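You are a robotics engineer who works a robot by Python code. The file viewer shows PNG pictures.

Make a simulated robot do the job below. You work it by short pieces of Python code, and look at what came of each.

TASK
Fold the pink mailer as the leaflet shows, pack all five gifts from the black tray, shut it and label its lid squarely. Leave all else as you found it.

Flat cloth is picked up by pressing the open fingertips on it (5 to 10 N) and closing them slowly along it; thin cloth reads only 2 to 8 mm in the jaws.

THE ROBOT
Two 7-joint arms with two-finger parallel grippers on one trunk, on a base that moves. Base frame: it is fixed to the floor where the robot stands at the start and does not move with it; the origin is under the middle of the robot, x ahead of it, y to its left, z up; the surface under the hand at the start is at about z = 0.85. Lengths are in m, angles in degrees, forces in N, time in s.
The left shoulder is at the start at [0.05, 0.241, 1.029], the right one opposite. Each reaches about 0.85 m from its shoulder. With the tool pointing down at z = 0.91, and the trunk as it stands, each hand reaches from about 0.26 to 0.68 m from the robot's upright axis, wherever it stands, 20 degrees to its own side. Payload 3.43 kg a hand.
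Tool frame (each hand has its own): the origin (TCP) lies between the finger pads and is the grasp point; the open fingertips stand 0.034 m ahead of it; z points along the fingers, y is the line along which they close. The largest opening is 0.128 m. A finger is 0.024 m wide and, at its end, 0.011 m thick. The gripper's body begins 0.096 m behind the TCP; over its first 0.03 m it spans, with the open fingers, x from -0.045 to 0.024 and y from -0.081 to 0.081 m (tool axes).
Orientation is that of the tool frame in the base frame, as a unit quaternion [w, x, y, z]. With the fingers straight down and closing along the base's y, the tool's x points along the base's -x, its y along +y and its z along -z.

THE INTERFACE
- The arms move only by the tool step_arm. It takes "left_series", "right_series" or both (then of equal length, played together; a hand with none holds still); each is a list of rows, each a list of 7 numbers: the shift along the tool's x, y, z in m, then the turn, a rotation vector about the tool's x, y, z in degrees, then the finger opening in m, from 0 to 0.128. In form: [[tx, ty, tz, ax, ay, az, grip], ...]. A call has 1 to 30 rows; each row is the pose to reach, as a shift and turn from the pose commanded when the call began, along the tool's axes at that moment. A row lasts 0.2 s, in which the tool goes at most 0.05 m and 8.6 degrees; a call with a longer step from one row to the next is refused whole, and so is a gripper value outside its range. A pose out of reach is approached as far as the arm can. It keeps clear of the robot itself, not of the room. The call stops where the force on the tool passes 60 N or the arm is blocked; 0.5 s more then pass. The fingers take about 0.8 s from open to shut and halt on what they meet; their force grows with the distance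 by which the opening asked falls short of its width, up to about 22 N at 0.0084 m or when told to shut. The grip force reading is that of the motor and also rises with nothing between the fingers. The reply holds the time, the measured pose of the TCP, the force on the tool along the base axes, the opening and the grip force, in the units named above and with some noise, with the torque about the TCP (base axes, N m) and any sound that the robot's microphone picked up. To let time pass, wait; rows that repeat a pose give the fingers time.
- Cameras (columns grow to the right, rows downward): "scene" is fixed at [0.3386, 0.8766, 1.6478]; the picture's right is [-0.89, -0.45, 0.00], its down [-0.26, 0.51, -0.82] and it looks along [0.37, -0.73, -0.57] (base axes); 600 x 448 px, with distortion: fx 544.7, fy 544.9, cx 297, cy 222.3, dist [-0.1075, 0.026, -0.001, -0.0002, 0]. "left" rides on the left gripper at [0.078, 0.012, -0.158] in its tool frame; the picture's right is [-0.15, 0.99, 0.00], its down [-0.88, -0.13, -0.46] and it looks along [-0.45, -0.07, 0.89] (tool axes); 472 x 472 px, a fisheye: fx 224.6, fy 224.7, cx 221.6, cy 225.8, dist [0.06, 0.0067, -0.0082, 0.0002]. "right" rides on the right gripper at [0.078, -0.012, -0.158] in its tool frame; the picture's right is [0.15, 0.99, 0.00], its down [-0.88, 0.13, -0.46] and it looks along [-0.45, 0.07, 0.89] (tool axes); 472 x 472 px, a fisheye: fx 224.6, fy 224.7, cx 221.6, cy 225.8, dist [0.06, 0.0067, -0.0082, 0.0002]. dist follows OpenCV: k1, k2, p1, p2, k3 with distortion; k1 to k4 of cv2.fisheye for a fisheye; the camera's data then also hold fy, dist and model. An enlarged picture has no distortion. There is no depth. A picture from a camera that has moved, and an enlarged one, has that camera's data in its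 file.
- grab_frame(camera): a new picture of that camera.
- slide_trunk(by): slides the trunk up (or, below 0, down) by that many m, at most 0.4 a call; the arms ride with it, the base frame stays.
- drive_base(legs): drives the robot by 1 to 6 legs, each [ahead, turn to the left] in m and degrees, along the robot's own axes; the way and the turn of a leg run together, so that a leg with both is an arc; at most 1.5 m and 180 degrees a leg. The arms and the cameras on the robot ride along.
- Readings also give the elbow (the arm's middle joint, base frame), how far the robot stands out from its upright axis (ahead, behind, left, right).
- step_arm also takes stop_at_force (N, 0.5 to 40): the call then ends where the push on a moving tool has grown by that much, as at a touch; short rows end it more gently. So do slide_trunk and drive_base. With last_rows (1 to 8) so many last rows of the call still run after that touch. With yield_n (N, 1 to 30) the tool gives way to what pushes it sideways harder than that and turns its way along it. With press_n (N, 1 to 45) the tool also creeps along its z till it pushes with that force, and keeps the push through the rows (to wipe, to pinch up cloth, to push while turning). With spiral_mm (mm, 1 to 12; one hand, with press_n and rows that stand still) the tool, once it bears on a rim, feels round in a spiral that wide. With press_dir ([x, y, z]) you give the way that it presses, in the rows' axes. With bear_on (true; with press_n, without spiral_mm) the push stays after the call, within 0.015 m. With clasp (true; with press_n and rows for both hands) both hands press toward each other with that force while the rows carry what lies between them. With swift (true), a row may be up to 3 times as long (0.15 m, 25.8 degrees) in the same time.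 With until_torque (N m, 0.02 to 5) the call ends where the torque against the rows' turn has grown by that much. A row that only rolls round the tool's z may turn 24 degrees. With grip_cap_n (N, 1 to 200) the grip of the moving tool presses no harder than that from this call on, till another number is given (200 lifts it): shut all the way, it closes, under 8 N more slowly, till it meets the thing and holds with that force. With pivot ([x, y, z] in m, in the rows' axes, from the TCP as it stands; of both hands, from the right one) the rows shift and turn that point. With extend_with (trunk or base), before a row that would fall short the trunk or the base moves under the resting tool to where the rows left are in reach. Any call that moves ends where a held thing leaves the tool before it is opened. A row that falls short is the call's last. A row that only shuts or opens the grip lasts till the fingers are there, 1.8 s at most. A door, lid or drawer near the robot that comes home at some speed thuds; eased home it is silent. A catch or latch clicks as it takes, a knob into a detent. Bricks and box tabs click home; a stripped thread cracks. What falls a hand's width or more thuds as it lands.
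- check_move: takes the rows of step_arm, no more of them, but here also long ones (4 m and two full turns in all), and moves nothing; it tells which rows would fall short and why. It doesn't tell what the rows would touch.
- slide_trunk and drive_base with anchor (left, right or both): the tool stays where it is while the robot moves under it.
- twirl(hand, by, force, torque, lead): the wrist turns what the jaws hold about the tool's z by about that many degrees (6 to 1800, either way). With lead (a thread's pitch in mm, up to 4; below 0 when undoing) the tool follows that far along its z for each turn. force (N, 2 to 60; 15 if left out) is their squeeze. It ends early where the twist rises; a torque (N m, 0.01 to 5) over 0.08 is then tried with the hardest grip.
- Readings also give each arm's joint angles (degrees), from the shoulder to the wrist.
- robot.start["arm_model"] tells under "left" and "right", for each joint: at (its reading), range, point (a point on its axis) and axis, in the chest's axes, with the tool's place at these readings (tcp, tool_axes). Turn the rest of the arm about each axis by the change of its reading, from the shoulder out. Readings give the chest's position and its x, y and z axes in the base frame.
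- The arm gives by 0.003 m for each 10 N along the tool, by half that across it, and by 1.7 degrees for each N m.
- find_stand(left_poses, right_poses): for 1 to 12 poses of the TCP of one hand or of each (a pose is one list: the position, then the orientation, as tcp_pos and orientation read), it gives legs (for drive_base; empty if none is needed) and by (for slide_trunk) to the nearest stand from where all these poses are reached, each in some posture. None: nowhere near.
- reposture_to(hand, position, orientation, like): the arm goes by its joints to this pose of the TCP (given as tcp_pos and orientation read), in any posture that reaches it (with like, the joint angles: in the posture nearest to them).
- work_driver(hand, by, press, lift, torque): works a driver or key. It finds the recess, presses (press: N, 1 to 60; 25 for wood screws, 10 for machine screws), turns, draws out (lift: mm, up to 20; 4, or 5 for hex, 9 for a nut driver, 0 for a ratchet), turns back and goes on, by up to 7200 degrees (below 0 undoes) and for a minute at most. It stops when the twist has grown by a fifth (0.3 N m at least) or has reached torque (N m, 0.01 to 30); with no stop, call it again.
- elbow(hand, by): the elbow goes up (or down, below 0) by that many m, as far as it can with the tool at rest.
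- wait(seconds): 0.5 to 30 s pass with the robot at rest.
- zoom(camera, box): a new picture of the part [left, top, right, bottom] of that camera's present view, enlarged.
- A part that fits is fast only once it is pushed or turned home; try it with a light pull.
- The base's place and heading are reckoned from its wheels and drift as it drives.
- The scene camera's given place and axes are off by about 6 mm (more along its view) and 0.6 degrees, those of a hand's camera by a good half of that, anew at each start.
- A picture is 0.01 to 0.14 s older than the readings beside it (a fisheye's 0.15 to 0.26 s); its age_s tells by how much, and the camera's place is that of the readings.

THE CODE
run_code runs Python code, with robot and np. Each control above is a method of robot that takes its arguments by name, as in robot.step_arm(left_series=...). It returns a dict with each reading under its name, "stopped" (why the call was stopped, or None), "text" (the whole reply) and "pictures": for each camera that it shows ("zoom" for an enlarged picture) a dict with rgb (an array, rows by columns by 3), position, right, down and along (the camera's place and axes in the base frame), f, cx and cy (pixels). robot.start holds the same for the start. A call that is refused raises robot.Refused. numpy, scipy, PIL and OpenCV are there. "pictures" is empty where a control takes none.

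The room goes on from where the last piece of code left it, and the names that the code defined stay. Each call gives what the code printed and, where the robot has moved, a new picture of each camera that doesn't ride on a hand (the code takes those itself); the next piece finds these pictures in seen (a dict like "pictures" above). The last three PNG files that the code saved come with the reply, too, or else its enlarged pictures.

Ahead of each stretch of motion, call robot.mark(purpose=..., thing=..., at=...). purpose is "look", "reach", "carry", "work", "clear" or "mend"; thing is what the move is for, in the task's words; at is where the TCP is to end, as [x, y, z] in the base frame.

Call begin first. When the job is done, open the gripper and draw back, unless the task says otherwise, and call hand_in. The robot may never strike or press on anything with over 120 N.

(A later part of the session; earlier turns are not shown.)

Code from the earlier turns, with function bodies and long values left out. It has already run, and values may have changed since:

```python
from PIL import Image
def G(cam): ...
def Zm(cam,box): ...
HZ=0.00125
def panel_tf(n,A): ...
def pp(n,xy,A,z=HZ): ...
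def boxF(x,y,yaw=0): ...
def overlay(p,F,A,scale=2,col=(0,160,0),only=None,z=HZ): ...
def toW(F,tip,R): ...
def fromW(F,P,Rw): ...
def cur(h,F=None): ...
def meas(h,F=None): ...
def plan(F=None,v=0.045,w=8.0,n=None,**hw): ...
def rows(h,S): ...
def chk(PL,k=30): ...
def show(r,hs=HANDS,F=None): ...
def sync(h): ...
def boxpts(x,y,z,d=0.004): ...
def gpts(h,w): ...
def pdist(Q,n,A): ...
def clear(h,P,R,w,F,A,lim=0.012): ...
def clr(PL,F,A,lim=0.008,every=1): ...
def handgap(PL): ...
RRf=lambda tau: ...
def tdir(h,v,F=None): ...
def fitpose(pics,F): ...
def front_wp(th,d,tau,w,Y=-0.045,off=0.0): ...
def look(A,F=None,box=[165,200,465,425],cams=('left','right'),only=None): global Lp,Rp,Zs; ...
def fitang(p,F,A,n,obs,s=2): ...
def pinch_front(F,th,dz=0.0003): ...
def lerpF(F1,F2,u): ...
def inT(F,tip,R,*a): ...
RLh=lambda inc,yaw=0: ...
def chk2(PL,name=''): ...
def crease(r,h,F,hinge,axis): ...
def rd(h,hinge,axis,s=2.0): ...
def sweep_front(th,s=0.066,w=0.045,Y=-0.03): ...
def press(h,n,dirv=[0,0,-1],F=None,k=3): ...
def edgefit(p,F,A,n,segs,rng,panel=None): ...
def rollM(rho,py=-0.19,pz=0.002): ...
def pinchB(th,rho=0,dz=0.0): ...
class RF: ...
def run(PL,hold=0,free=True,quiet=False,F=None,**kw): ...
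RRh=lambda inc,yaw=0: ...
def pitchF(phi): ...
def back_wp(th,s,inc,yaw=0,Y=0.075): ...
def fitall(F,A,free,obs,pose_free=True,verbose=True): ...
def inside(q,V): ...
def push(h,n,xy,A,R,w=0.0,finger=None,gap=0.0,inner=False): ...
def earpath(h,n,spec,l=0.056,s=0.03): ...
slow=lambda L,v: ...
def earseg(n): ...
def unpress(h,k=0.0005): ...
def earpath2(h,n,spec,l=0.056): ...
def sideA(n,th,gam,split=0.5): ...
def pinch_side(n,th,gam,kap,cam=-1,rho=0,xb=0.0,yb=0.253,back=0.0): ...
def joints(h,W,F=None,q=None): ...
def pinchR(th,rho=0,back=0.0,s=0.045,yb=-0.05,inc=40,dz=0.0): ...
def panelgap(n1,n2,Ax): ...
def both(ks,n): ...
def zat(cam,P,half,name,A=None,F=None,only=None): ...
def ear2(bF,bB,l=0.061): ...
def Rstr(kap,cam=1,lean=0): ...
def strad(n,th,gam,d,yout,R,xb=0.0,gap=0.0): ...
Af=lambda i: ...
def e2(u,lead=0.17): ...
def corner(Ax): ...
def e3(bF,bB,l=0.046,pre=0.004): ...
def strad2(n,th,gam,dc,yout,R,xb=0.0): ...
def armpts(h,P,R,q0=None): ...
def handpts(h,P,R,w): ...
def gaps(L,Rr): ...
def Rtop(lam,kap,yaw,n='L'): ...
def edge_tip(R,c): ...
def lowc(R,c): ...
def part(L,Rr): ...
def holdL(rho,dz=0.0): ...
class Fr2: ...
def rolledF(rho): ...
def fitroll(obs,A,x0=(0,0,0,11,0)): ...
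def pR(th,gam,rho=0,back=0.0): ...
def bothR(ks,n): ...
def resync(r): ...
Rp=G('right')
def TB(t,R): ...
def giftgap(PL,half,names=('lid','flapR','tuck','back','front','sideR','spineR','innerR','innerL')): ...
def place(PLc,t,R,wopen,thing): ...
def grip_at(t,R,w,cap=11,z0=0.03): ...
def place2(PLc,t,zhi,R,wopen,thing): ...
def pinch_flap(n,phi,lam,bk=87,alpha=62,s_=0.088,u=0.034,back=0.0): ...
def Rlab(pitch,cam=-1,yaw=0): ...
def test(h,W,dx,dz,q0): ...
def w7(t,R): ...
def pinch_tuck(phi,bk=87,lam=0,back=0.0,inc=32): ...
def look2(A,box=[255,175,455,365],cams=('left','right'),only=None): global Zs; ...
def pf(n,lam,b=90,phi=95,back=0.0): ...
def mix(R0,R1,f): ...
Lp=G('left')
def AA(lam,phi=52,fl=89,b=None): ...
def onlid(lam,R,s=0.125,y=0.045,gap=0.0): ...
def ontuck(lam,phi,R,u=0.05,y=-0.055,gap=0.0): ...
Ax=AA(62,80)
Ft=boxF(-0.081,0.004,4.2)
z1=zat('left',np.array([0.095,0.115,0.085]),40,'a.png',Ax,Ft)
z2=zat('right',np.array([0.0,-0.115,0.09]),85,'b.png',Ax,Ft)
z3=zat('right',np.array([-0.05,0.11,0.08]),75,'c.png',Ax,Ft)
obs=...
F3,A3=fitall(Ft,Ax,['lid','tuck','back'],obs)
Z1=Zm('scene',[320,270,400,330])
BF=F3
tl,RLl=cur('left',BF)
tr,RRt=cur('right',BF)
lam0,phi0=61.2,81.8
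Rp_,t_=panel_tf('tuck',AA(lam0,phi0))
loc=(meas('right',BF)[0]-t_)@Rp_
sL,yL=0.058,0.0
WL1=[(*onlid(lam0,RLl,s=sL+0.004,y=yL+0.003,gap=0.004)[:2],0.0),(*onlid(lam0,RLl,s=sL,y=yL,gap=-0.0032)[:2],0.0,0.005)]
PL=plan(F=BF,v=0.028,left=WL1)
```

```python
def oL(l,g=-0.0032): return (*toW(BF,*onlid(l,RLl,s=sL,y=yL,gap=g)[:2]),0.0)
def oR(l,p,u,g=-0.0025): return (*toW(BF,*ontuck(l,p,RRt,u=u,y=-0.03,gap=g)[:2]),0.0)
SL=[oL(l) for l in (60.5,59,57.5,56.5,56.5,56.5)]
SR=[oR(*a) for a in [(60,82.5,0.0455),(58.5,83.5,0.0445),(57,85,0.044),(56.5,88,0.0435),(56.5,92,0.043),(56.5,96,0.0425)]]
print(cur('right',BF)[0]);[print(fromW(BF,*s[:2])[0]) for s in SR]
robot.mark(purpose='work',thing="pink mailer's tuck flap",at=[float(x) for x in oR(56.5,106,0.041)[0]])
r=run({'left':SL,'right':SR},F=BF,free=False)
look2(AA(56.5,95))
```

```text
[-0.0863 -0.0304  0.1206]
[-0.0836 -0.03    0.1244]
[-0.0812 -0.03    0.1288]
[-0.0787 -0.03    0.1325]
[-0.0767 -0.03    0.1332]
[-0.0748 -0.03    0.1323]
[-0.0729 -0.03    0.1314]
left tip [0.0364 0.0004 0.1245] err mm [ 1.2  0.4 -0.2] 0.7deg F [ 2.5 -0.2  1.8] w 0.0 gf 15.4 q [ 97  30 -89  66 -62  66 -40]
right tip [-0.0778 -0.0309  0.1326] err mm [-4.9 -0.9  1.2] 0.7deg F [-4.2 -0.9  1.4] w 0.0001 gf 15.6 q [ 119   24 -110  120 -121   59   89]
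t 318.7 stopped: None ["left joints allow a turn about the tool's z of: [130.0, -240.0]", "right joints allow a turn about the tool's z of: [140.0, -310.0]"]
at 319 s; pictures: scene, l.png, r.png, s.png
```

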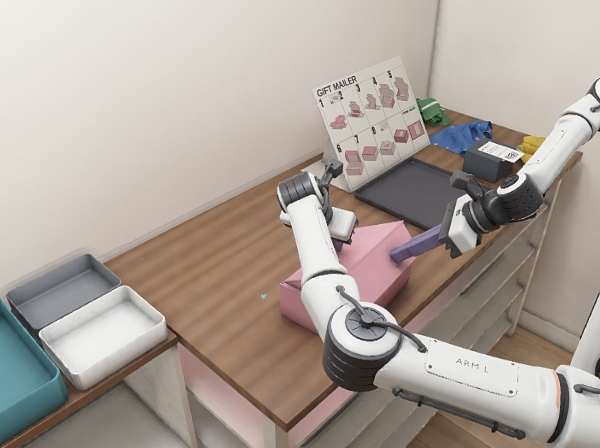

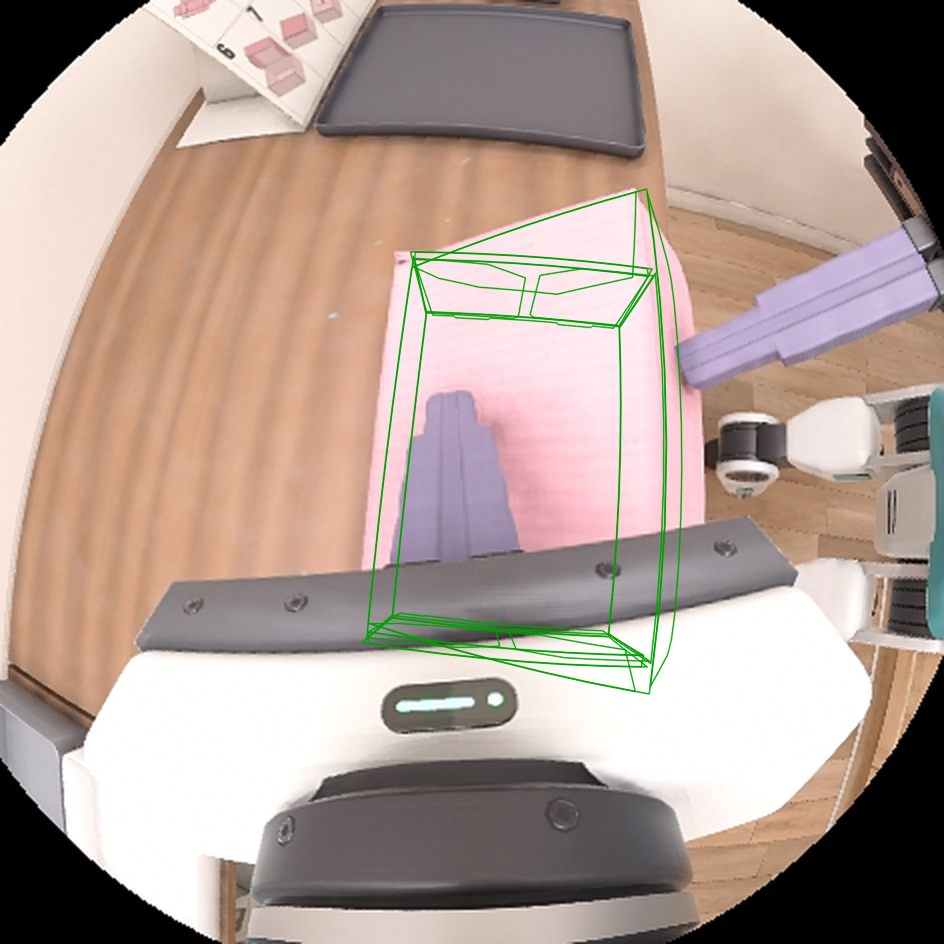

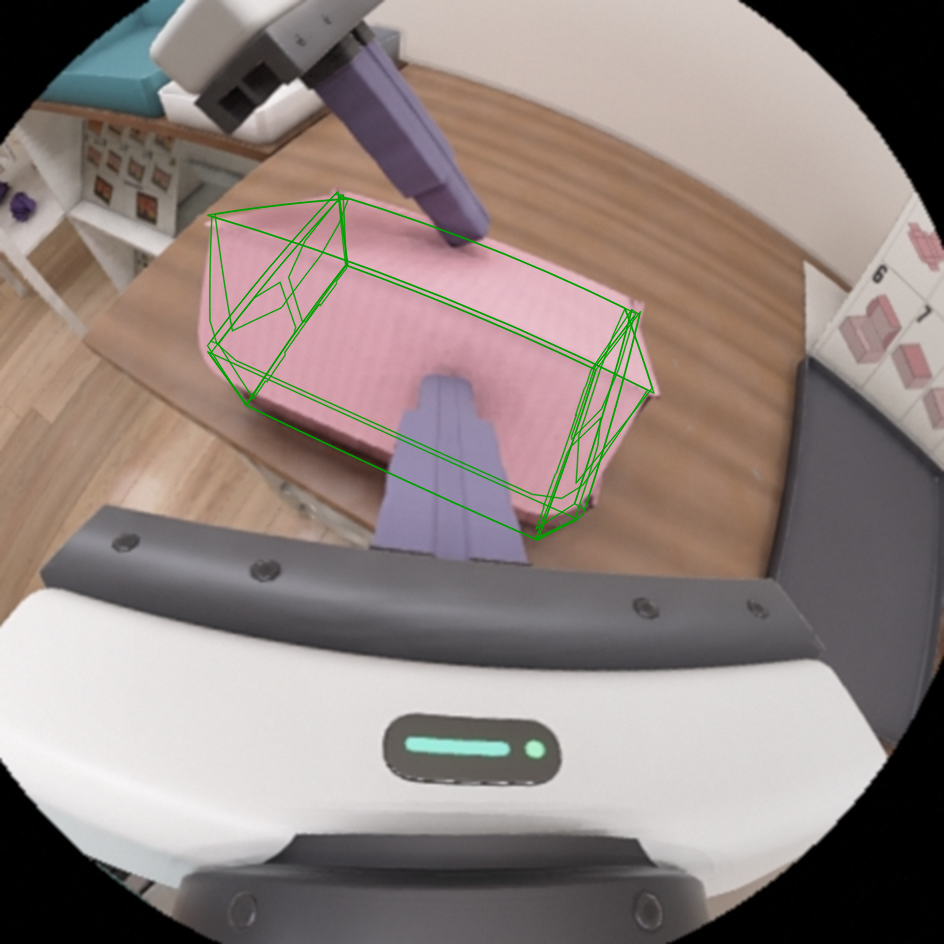

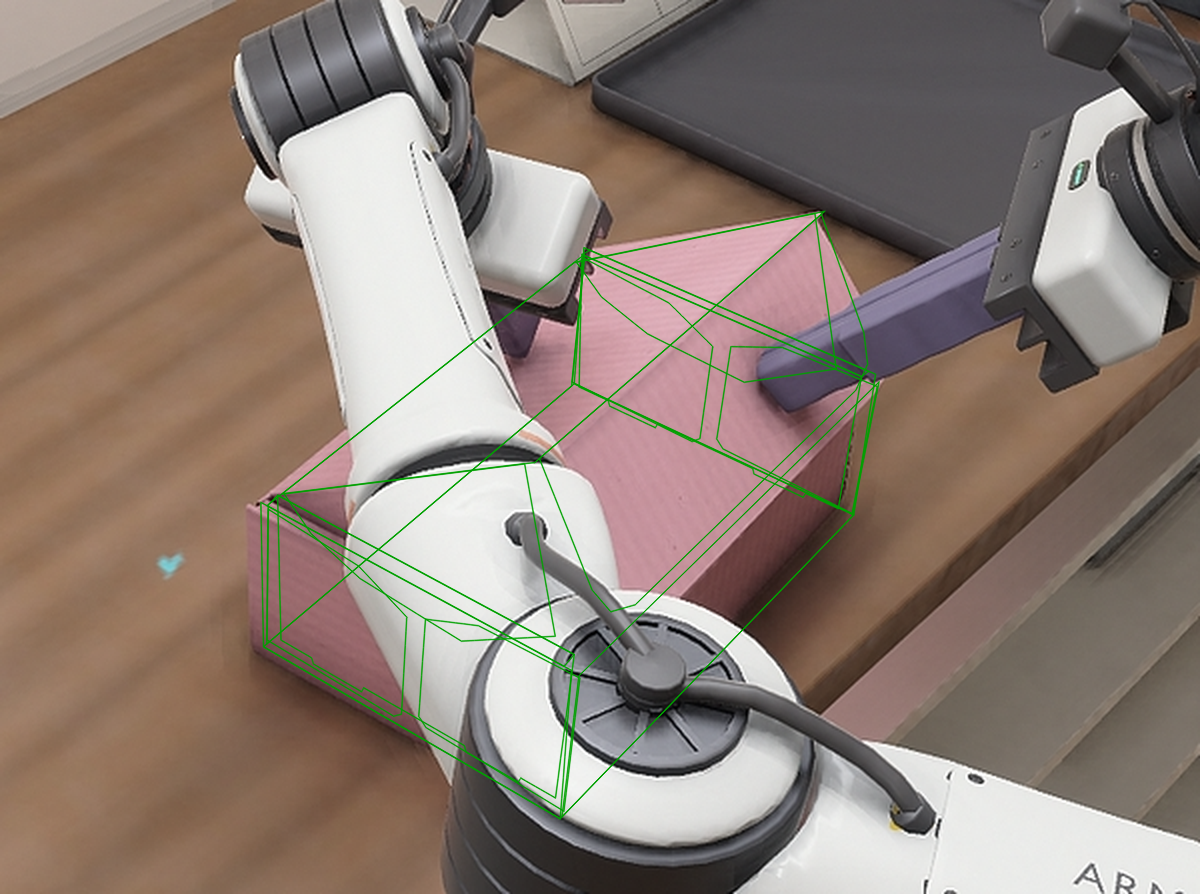

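```python
def zz(Ax,Ft):
    global z1,z2,z3
    z1=zat('left',np.array([0.0,-0.115,0.11]),80,'a.png',Ax,Ft)
    z2=zat('right',np.array([0.0,-0.115,0.09]),85,'b.png',Ax,Ft)
    z3=zat('right',np.array([-0.03,0.11,0.09]),75,'c.png',Ax,Ft)
Ax=AA(57.5,85);Ft=boxF(-0.078,0.004,5.8);zz(Ax,Ft)
```

```text
at 319 s; pictures: a.png, b.png, c.png
```

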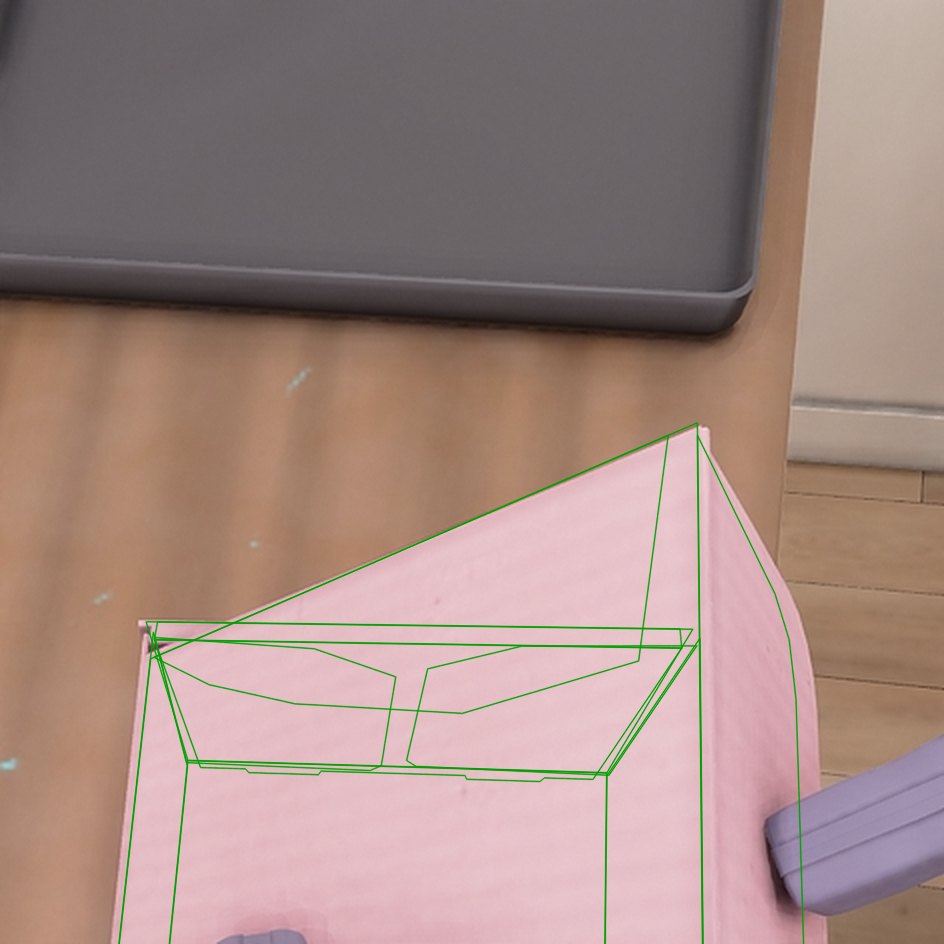

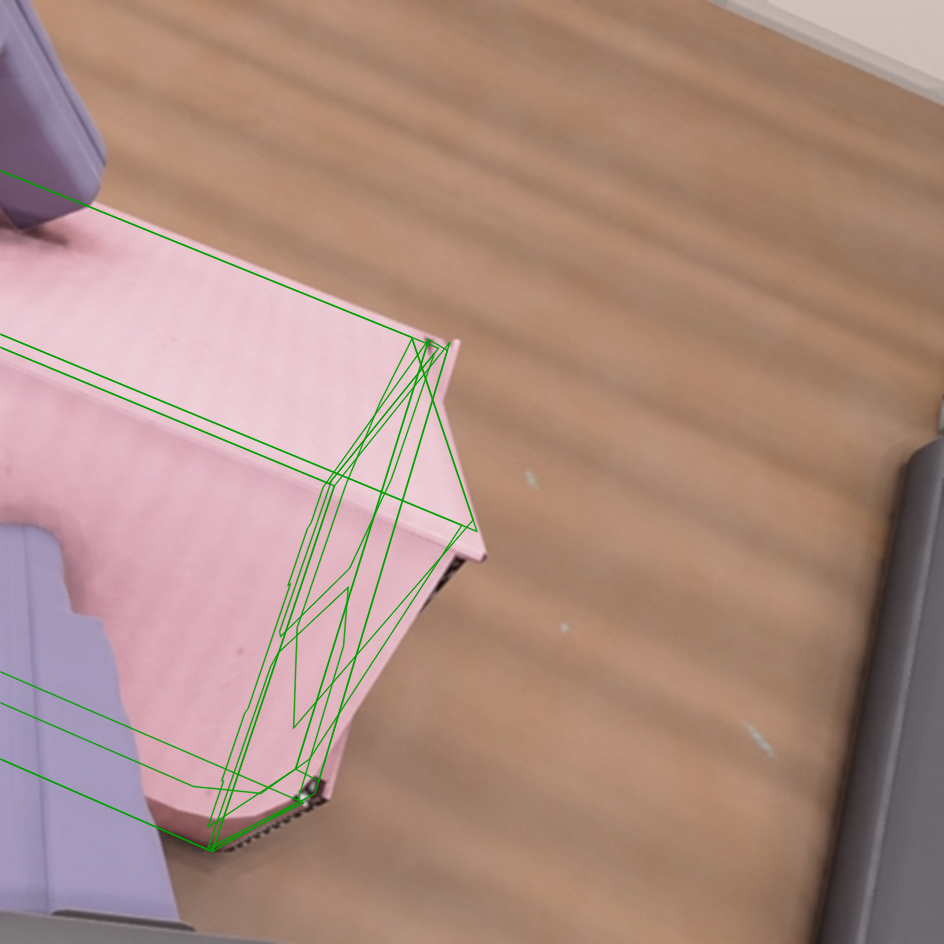

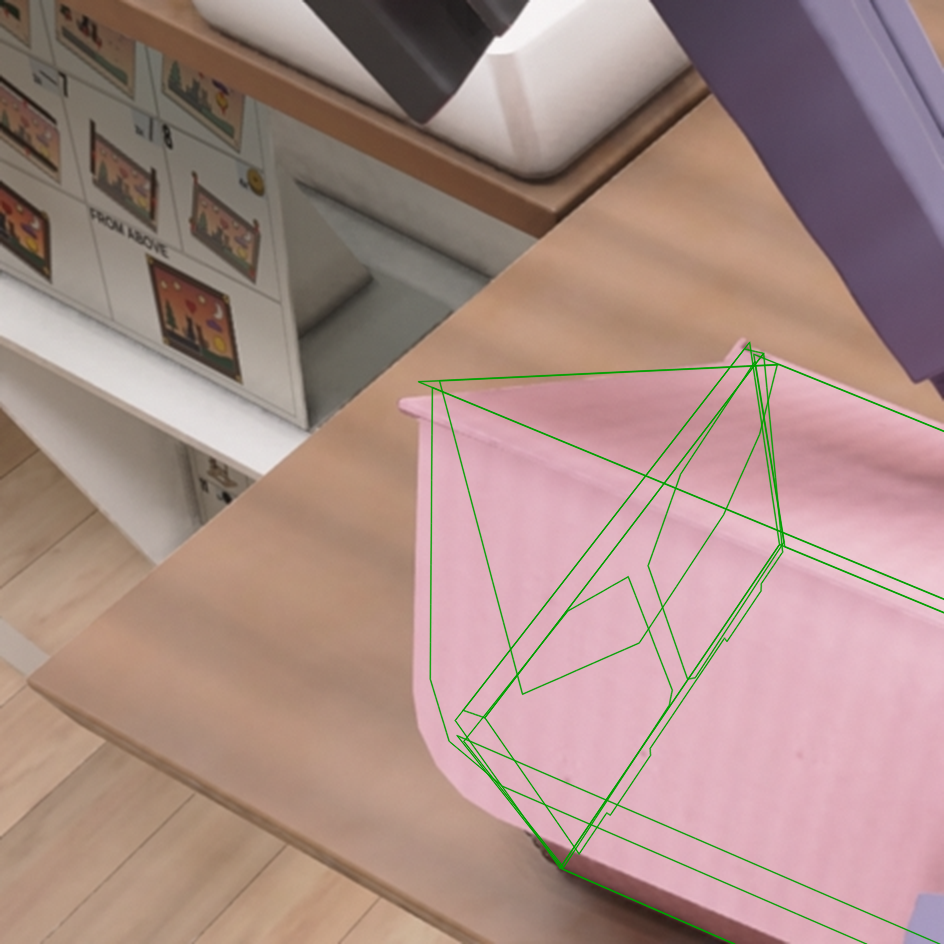

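```python
obs=[(z1,'lid',(0.3135,-0.113),(709,429)),(z3,'lid',(0.3135,0.113),(400,405)),(z2,'lid',(0.3135,-0.113),(485,556)),
     (z1,'sideR',(0.0795,-0.205),(139,623)),(z3,'sideL',(0.0795,0.205),(744,340)),(z2,'base',(-0.0795,-0.1213),(216,853)),(z2,'sideR',(0.0795,-0.205),(458,341)),(z2,'sideR',(-0.0795,-0.205),(331,799)),
     (z3,'base',(-0.0795,0.1213),(562,870)),(z2,'tuck',(0.3905,-0.088),(215,819),0.0),(z3,'tuck',(0.3905,0.088),(480,805),0.0),(z1,'tuck',(0.3905,-0.088),(817,690),0.0)]
F3,A3=fitall(Ft,Ax,['lid','tuck','back'],obs)
c=pp('tuck',[0.3135,0],A3)[0];ft=pp('front',[-0.161,0],A3)[0]
print('crease',c,'tuck tip',pp('tuck',[0.3905,0],A3),'front top',ft,'clear',np.linalg.norm(c-ft)-0.077)
print('tips',meas('left',F3)[0],meas('right',F3)[0])
Rp_,t_=panel_tf('tuck',A3);print('right in tuck',(meas('right',F3)[0]-t_)@Rp_-[0.3135,0,0])
Rp_,t_=panel_tf('lid',A3);print('left in lid',(meas('left',F3)[0]-t_)@Rp_-[0.1615,0,0])
Image.fromarray(overlay(z2,F3,A3)).save('b.png');Image.fromarray(overlay(z3,F3,A3)).save('c.png');Image.fromarray(overlay(z1,F3,A3)).save('a.png')
```

```text
pose [-0.078   0.0034  0.    ] 6.27 {'lid': np.float64(55.6), 'tuck': np.float64(81.1), 'back': np.float64(93.0)} res [ -3 -14   0  -1   1   1   4  -2   3   4   0  -3  -8  -1 -11  -7  -1   2 -25  -4   6  10   8   2]
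crease [-0.0544  0.      0.1625] tuck tip [[-0.1043  0.      0.1038]] front top [-0.0823  0.      0.0827] clear 0.007461000885458743
tips [0.0307 0.0008 0.1245] [-0.0842 -0.0277  0.1326]
right in tuck [ 0.042  -0.0277 -0.0022]
left in lid [ 0.0596  0.0008 -0.0107]
at 319 s; pictures: b.png, c.png, a.png
```

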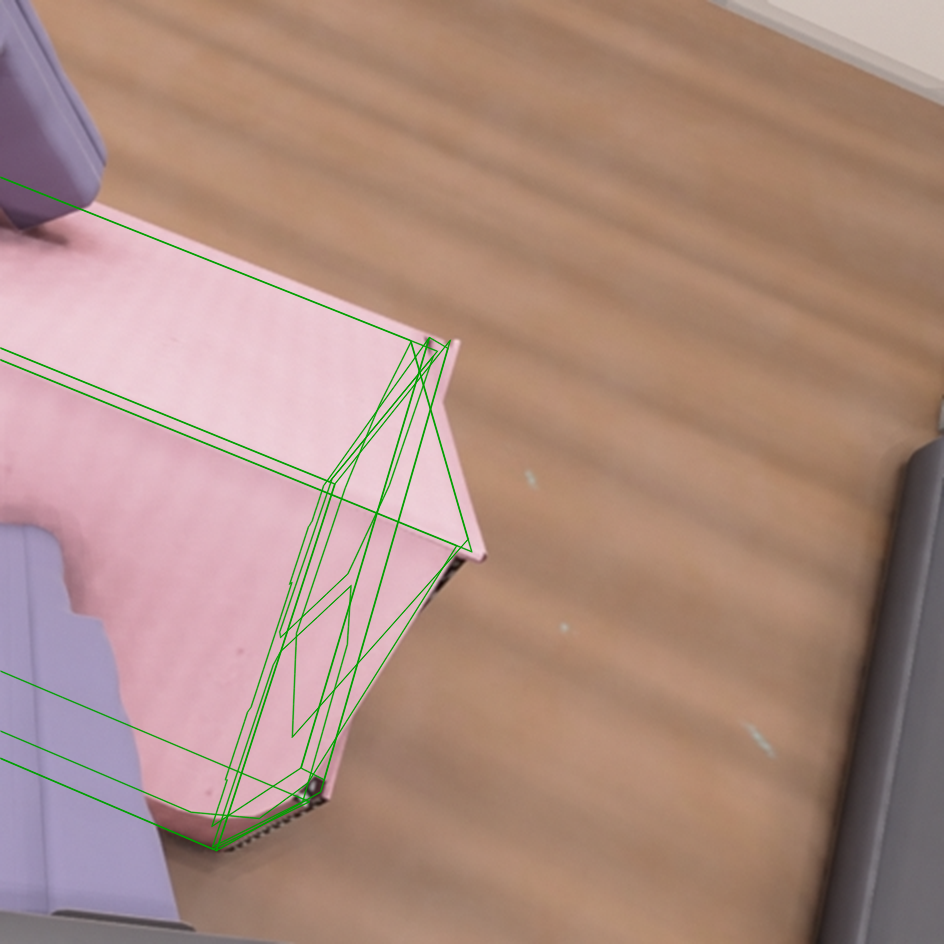

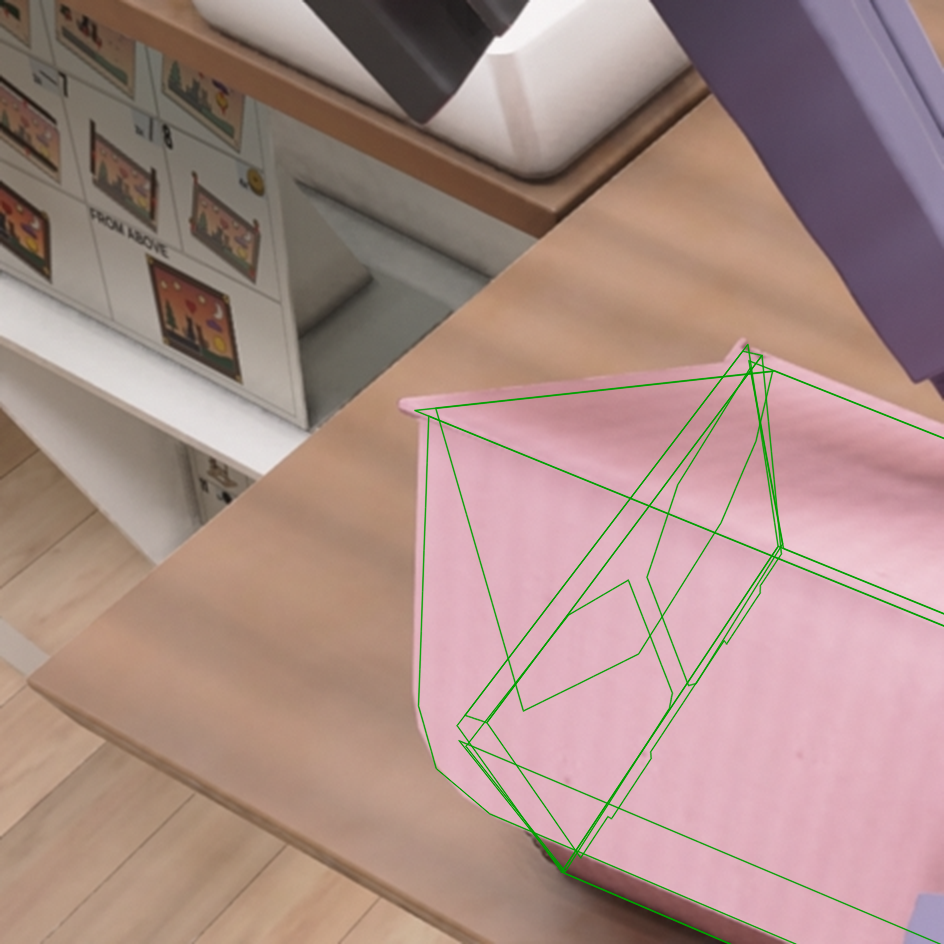

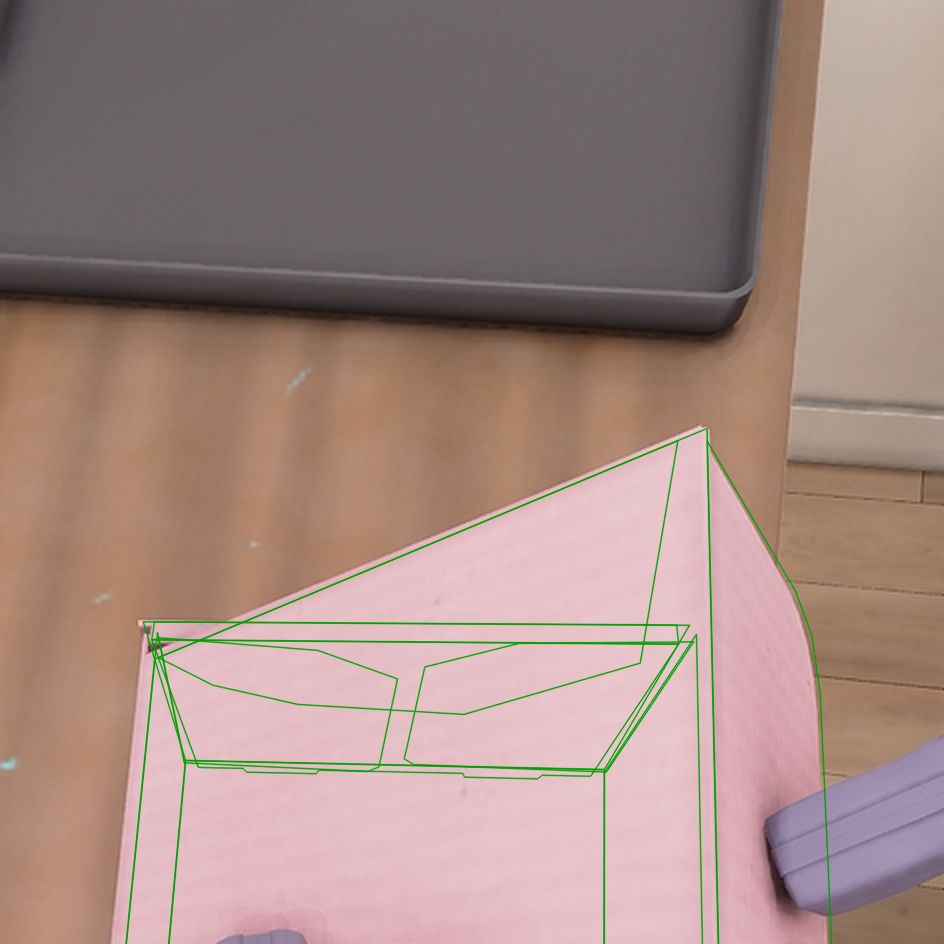

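```python
BF=F3;BK=93.0
def rel(h,ds):
    t,R=cur(h,BF);return [(*toW(BF,t+np.array(d),R),0.0) for d in ds]
SR=rel('right',[(0.004,0.001,-0.002),(0.0085,0.002,-0.0038),(0.013,0.003,-0.005),(0.018,0.004,-0.0055)])
SL=rel('left',[(-0.0007,0,-0.0005)]+[(-0.001,0,-0.0007)]*3)
r=run({'left':SL,'right':SR},F=BF,free=False)
Ax=AA(58.6,105);zz(Ax,BF);Lp=G('left');Rp=G('right')
```

```text
left tip [0.031  0.0014 0.1256] err mm [2.5 1.  1.6] 0.5deg F [4.4 2.5 4.2] w 0.0 gf 15.8 q [ 97  30 -89  66 -63  66 -40]
right tip [-0.0642 -0.027   0.1262] err mm [-2.8 -4.1  0.3] 0.5deg F [-7.3 -3.9  0.8] w 0.0001 gf 15.7 q [ 118   22 -111  116 -122   58   87]
t 319.9 stopped: None ["left joints allow a turn about the tool's z of: [130.0, -240.0]", "right joints allow a turn about the tool's z of: [140.0, -300.0]"]
at 320 s; pictures: scene, a.png, b.png, c.png
```

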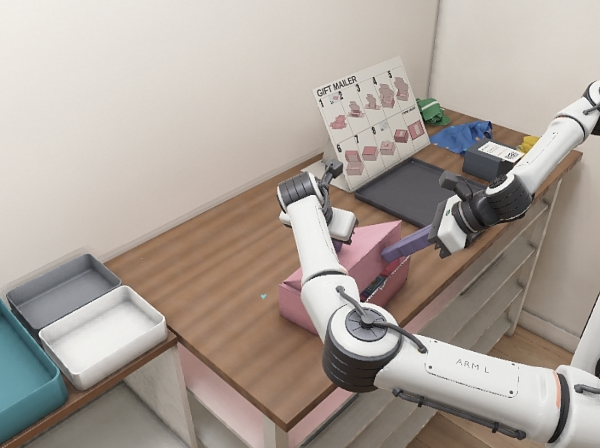

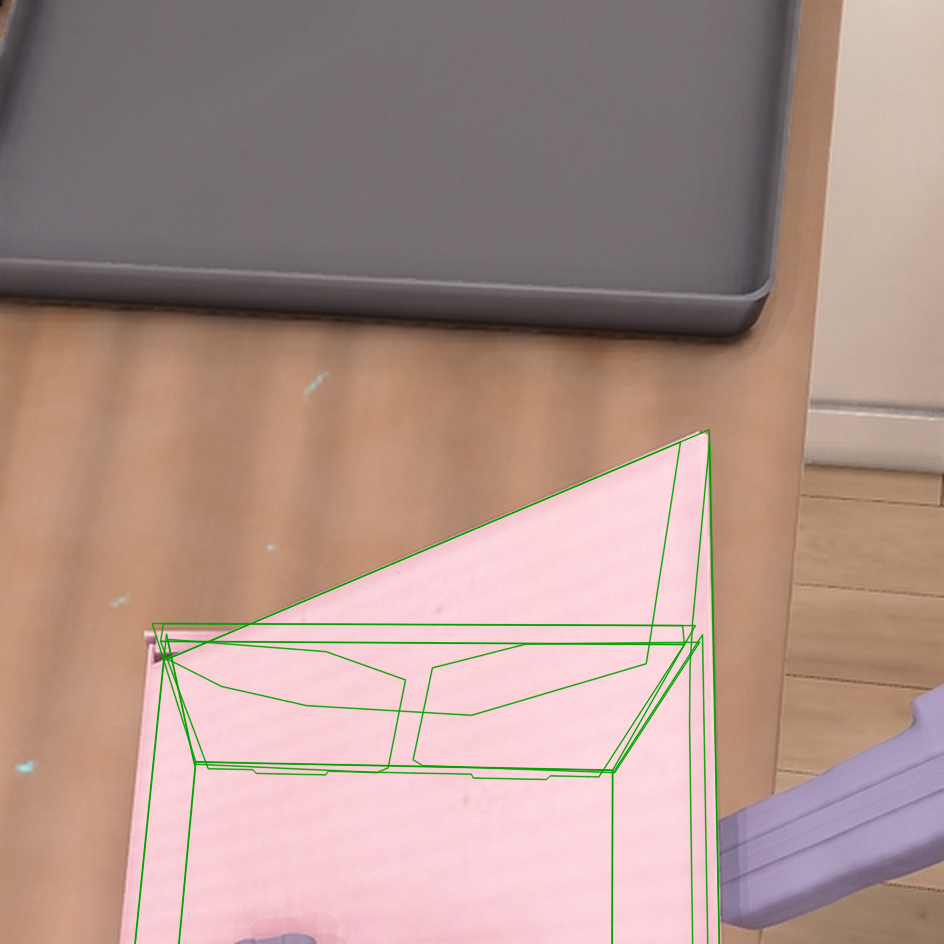

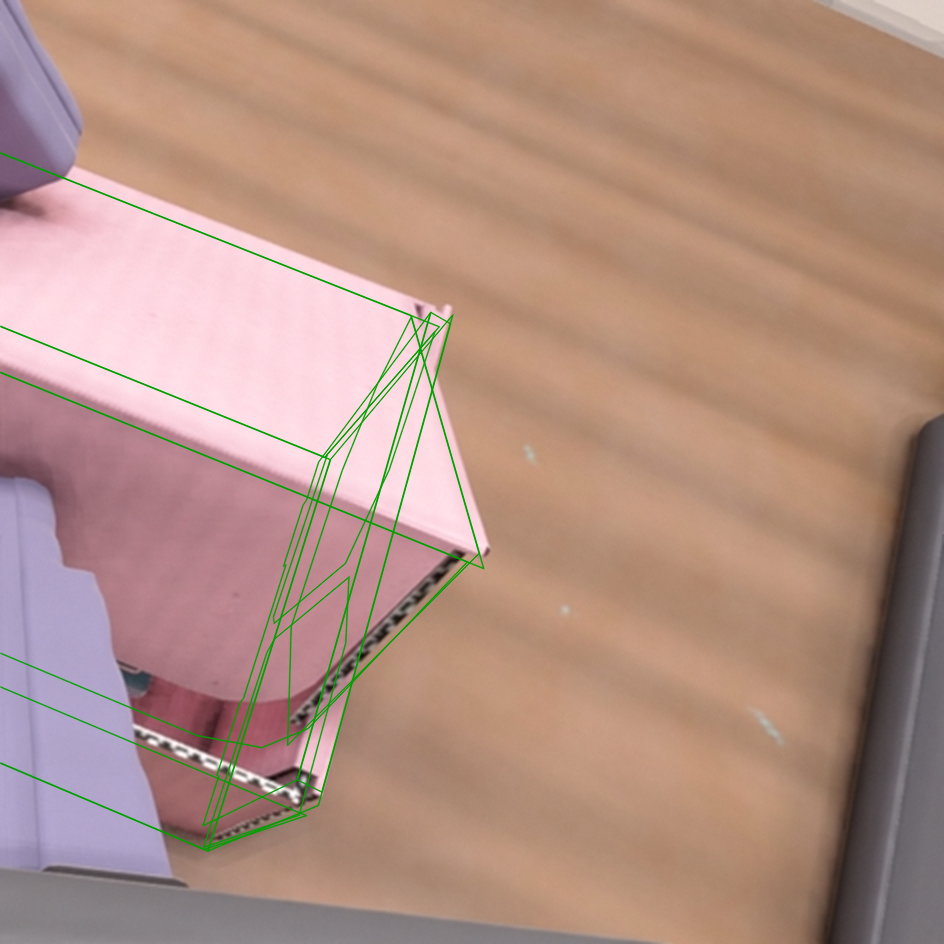

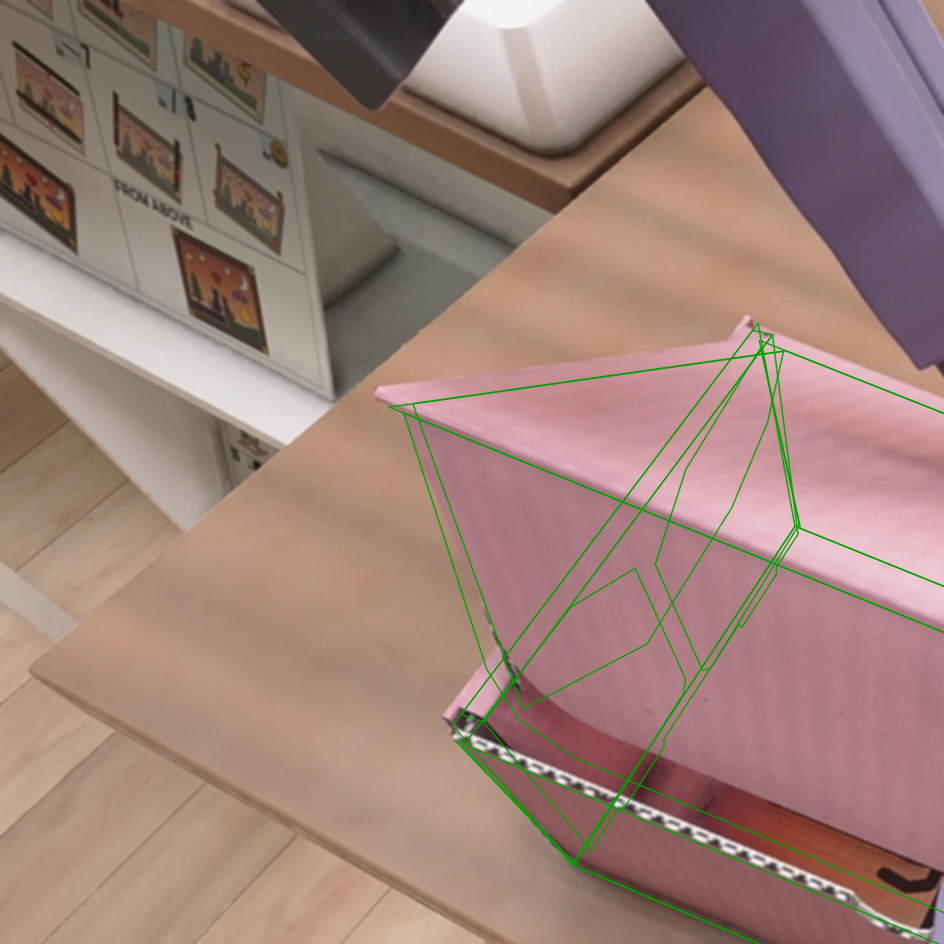

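```python
tl,RLl=cur('left',BF);tr,RRt=cur('right',BF)
sL=0.0596
def dL(l,l0=58): return onlid(l,RLl,s=sL,y=0)[0]-onlid(l0,RLl,s=sL,y=0)[0]
def dR(l,p,u): return ontuck(l,p,RRt,u=u,y=-0.027)[0]-ontuck(58,113,RRt,u=0.038,y=-0.027)[0]
seq=[(60,110,0.038),(62,107.5,0.0375),(64,105,0.037),(66,103,0.036),(68,100.5,0.034)]
SL=rel('left',[dL(l+0.5+0.25*i) for i,(l,p,u) in enumerate(seq)])
SR=rel('right',[dR(*a)+[0,-0.001*min(i+1,3),0] for i,a in enumerate(seq)])
for a,b in zip(SL,SR): print(fromW(BF,*a[:2])[0],fromW(BF,*b[:2])[0])
print(clear('right',*SR[-1],BF,AA(68,100),0.02))
robot.mark(purpose='work',thing="pink mailer's lid",at=[float(x) for x in SL[-1][0]])
r=run({'left':SL,'right':SR},F=BF,free=False)
Ax=AA(68,101);zz(Ax,BF)
```

```text
[0.0264 0.0004 0.1218] [-0.0645 -0.0239  0.1217]
[0.0247 0.0004 0.1197] [-0.0672 -0.0249  0.1176]
[0.0231 0.0004 0.1175] [-0.0698 -0.0259  0.1135]
[0.0215 0.0004 0.1153] [-0.0718 -0.0259  0.1097]
[0.0201 0.0004 0.113 ] [-0.0737 -0.0259  0.1069]
['f+-front 14', 'f+-lid 15', 'f+-tuck -1', 'f--front 14', 'f--lid 17', 'f--tuck -1']
left tip [0.0228 0.002  0.118 ] err mm [2.7 1.6 5. ] 0.6deg F [7.9 0.8 6. ] w 0.0 gf 15.8 q [ 96  31 -90  70 -64  64 -39]
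right tip [-0.0775 -0.0273  0.1084] err mm [-3.8 -1.4  1.5] 0.8deg F [-4.8 -0.1 -0.3] w 0.0001 gf 16.3 q [ 116   23 -112  119 -126   58   91]
t 321.3 stopped: None ["left joints allow a turn about the tool's z of: [130.0, -240.0]", "right joints allow a turn about the tool's z of: [140.0, -310.0]"]
at 321 s; pictures: scene, a.png, b.png, c.png
```

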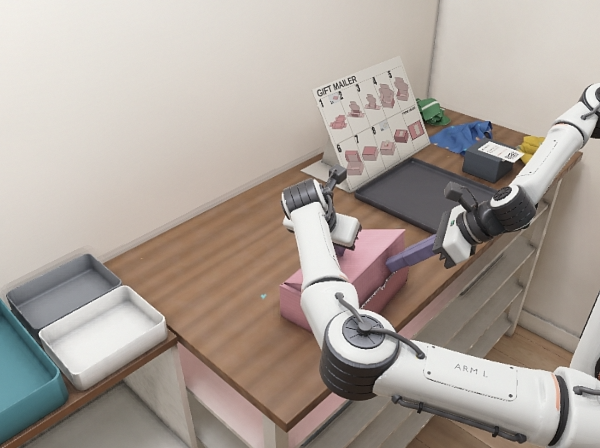

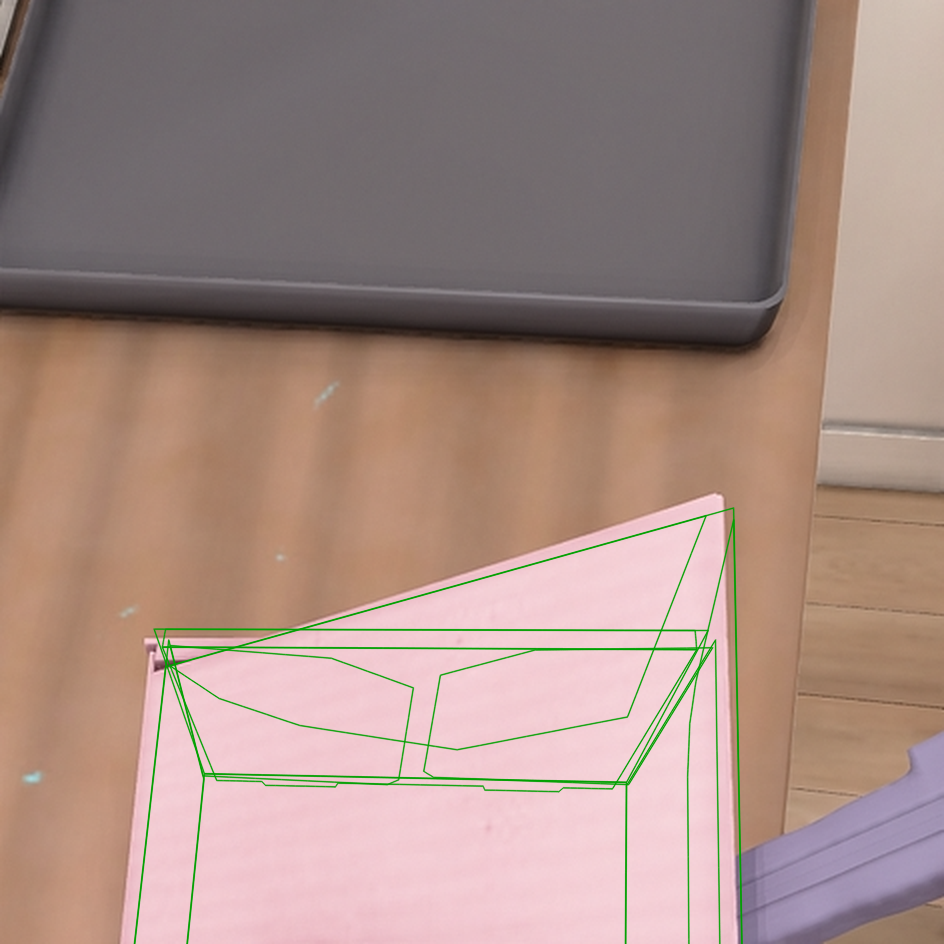

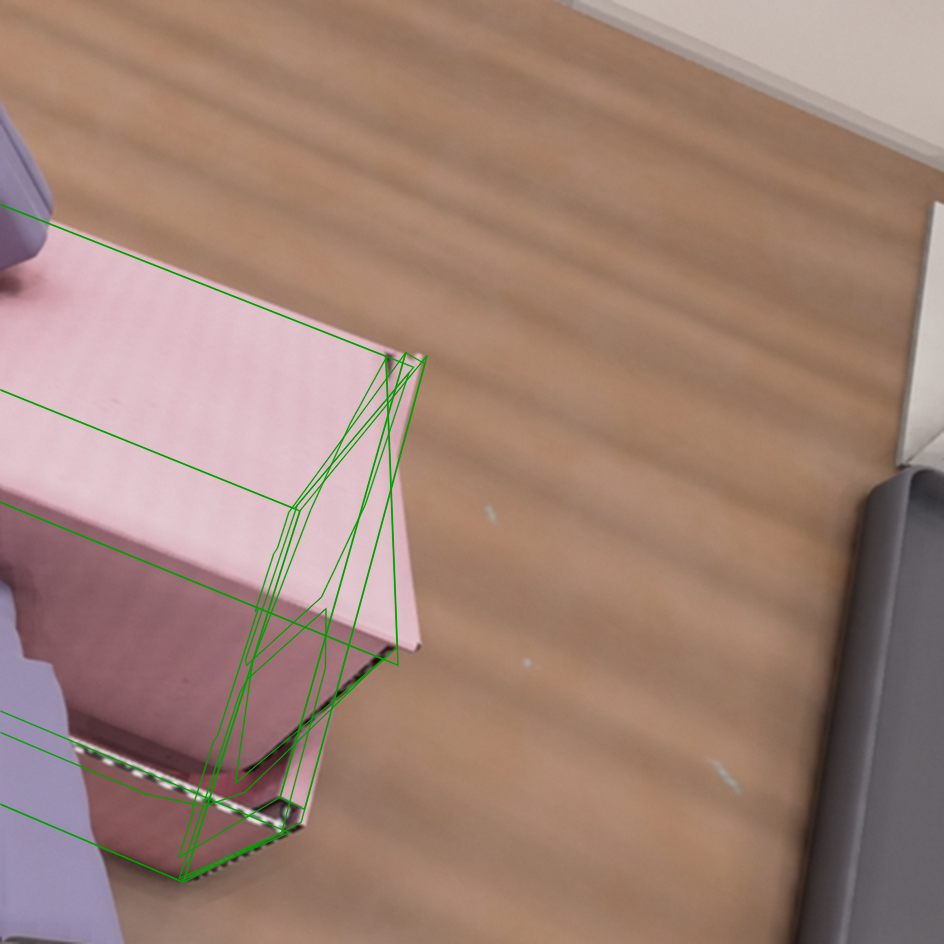

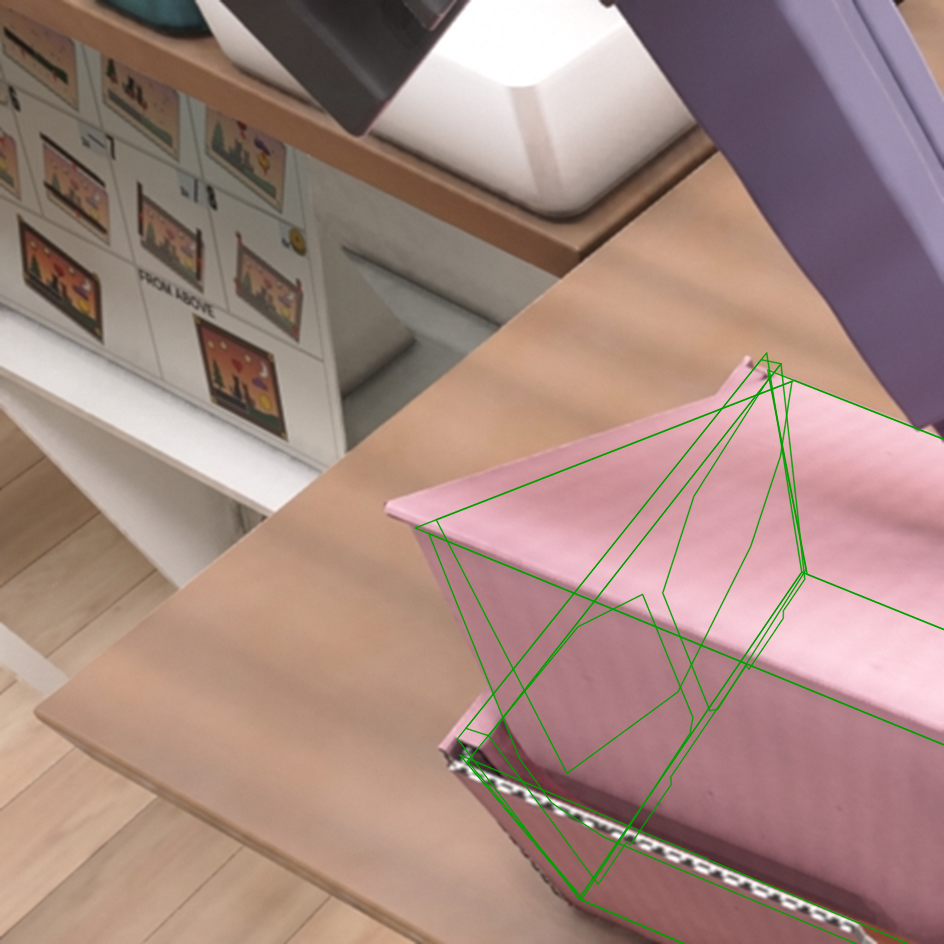

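```python
ls=[72,75,78,81.5,85,88,91,93.5]
SL=rel('left',[dL(l,69.5)+[0.0008*min(i+1,3),0.0003*min(i+1,4),0] for i,l in enumerate(ls)])
SR=rel('right',[(-0.003,0,-0.003),(-0.009,0,-0.004),(-0.018,-0.002,0.0),(-0.026,-0.008,0.008),(-0.032,-0.016,0.016),(-0.036,-0.024,0.024),(-0.038,-0.03,0.03),(-0.039,-0.034,0.033)])
for a,b in zip(SL,SR): print(fromW(BF,*a[:2])[0],fromW(BF,*b[:2])[0])
r=run({'left':SL,'right':SR},F=BF,free=False)
Ax=AA(88,88);zz(Ax,BF)
```

```text
[0.0194 0.0007 0.1103] [-0.0767 -0.0259  0.1039]
[0.0185 0.001  0.107 ] [-0.0827 -0.0259  0.1029]
[0.0179 0.0013 0.1036] [-0.0917 -0.0279  0.1069]
[0.0165 0.0016 0.0994] [-0.0997 -0.0339  0.1149]
[0.0153 0.0016 0.0952] [-0.1057 -0.0419  0.1229]
[0.0146 0.0016 0.0915] [-0.1097 -0.0499  0.1309]
[0.0141 0.0016 0.0881] [-0.1117 -0.0559  0.1369]
[0.0138 0.0016 0.0858] [-0.1127 -0.0599  0.1399]
left tip [0.0147 0.0013 0.0892] err mm [ 0.8 -0.3  3.4] 0.7deg F [2.  0.2 6. ] w 0.0 gf 15.6 q [ 93  33 -90  73 -65  61 -39]
right tip [-0.1132 -0.0598  0.1404] err mm [-0.5  0.1  0.4] 0.7deg F [-0.5 -0.5 -0.1] w 0.0001 gf 16.1 q [ 122   31 -111  129 -121   60   89]
t 323.3 stopped: None ["left joints allow a turn about the tool's z of: [130.0, -240.0]", "right joints allow a turn about the tool's z of: [140.0, -300.0]"]
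at 323 s; pictures: scene, a.png, b.png, c.png
```

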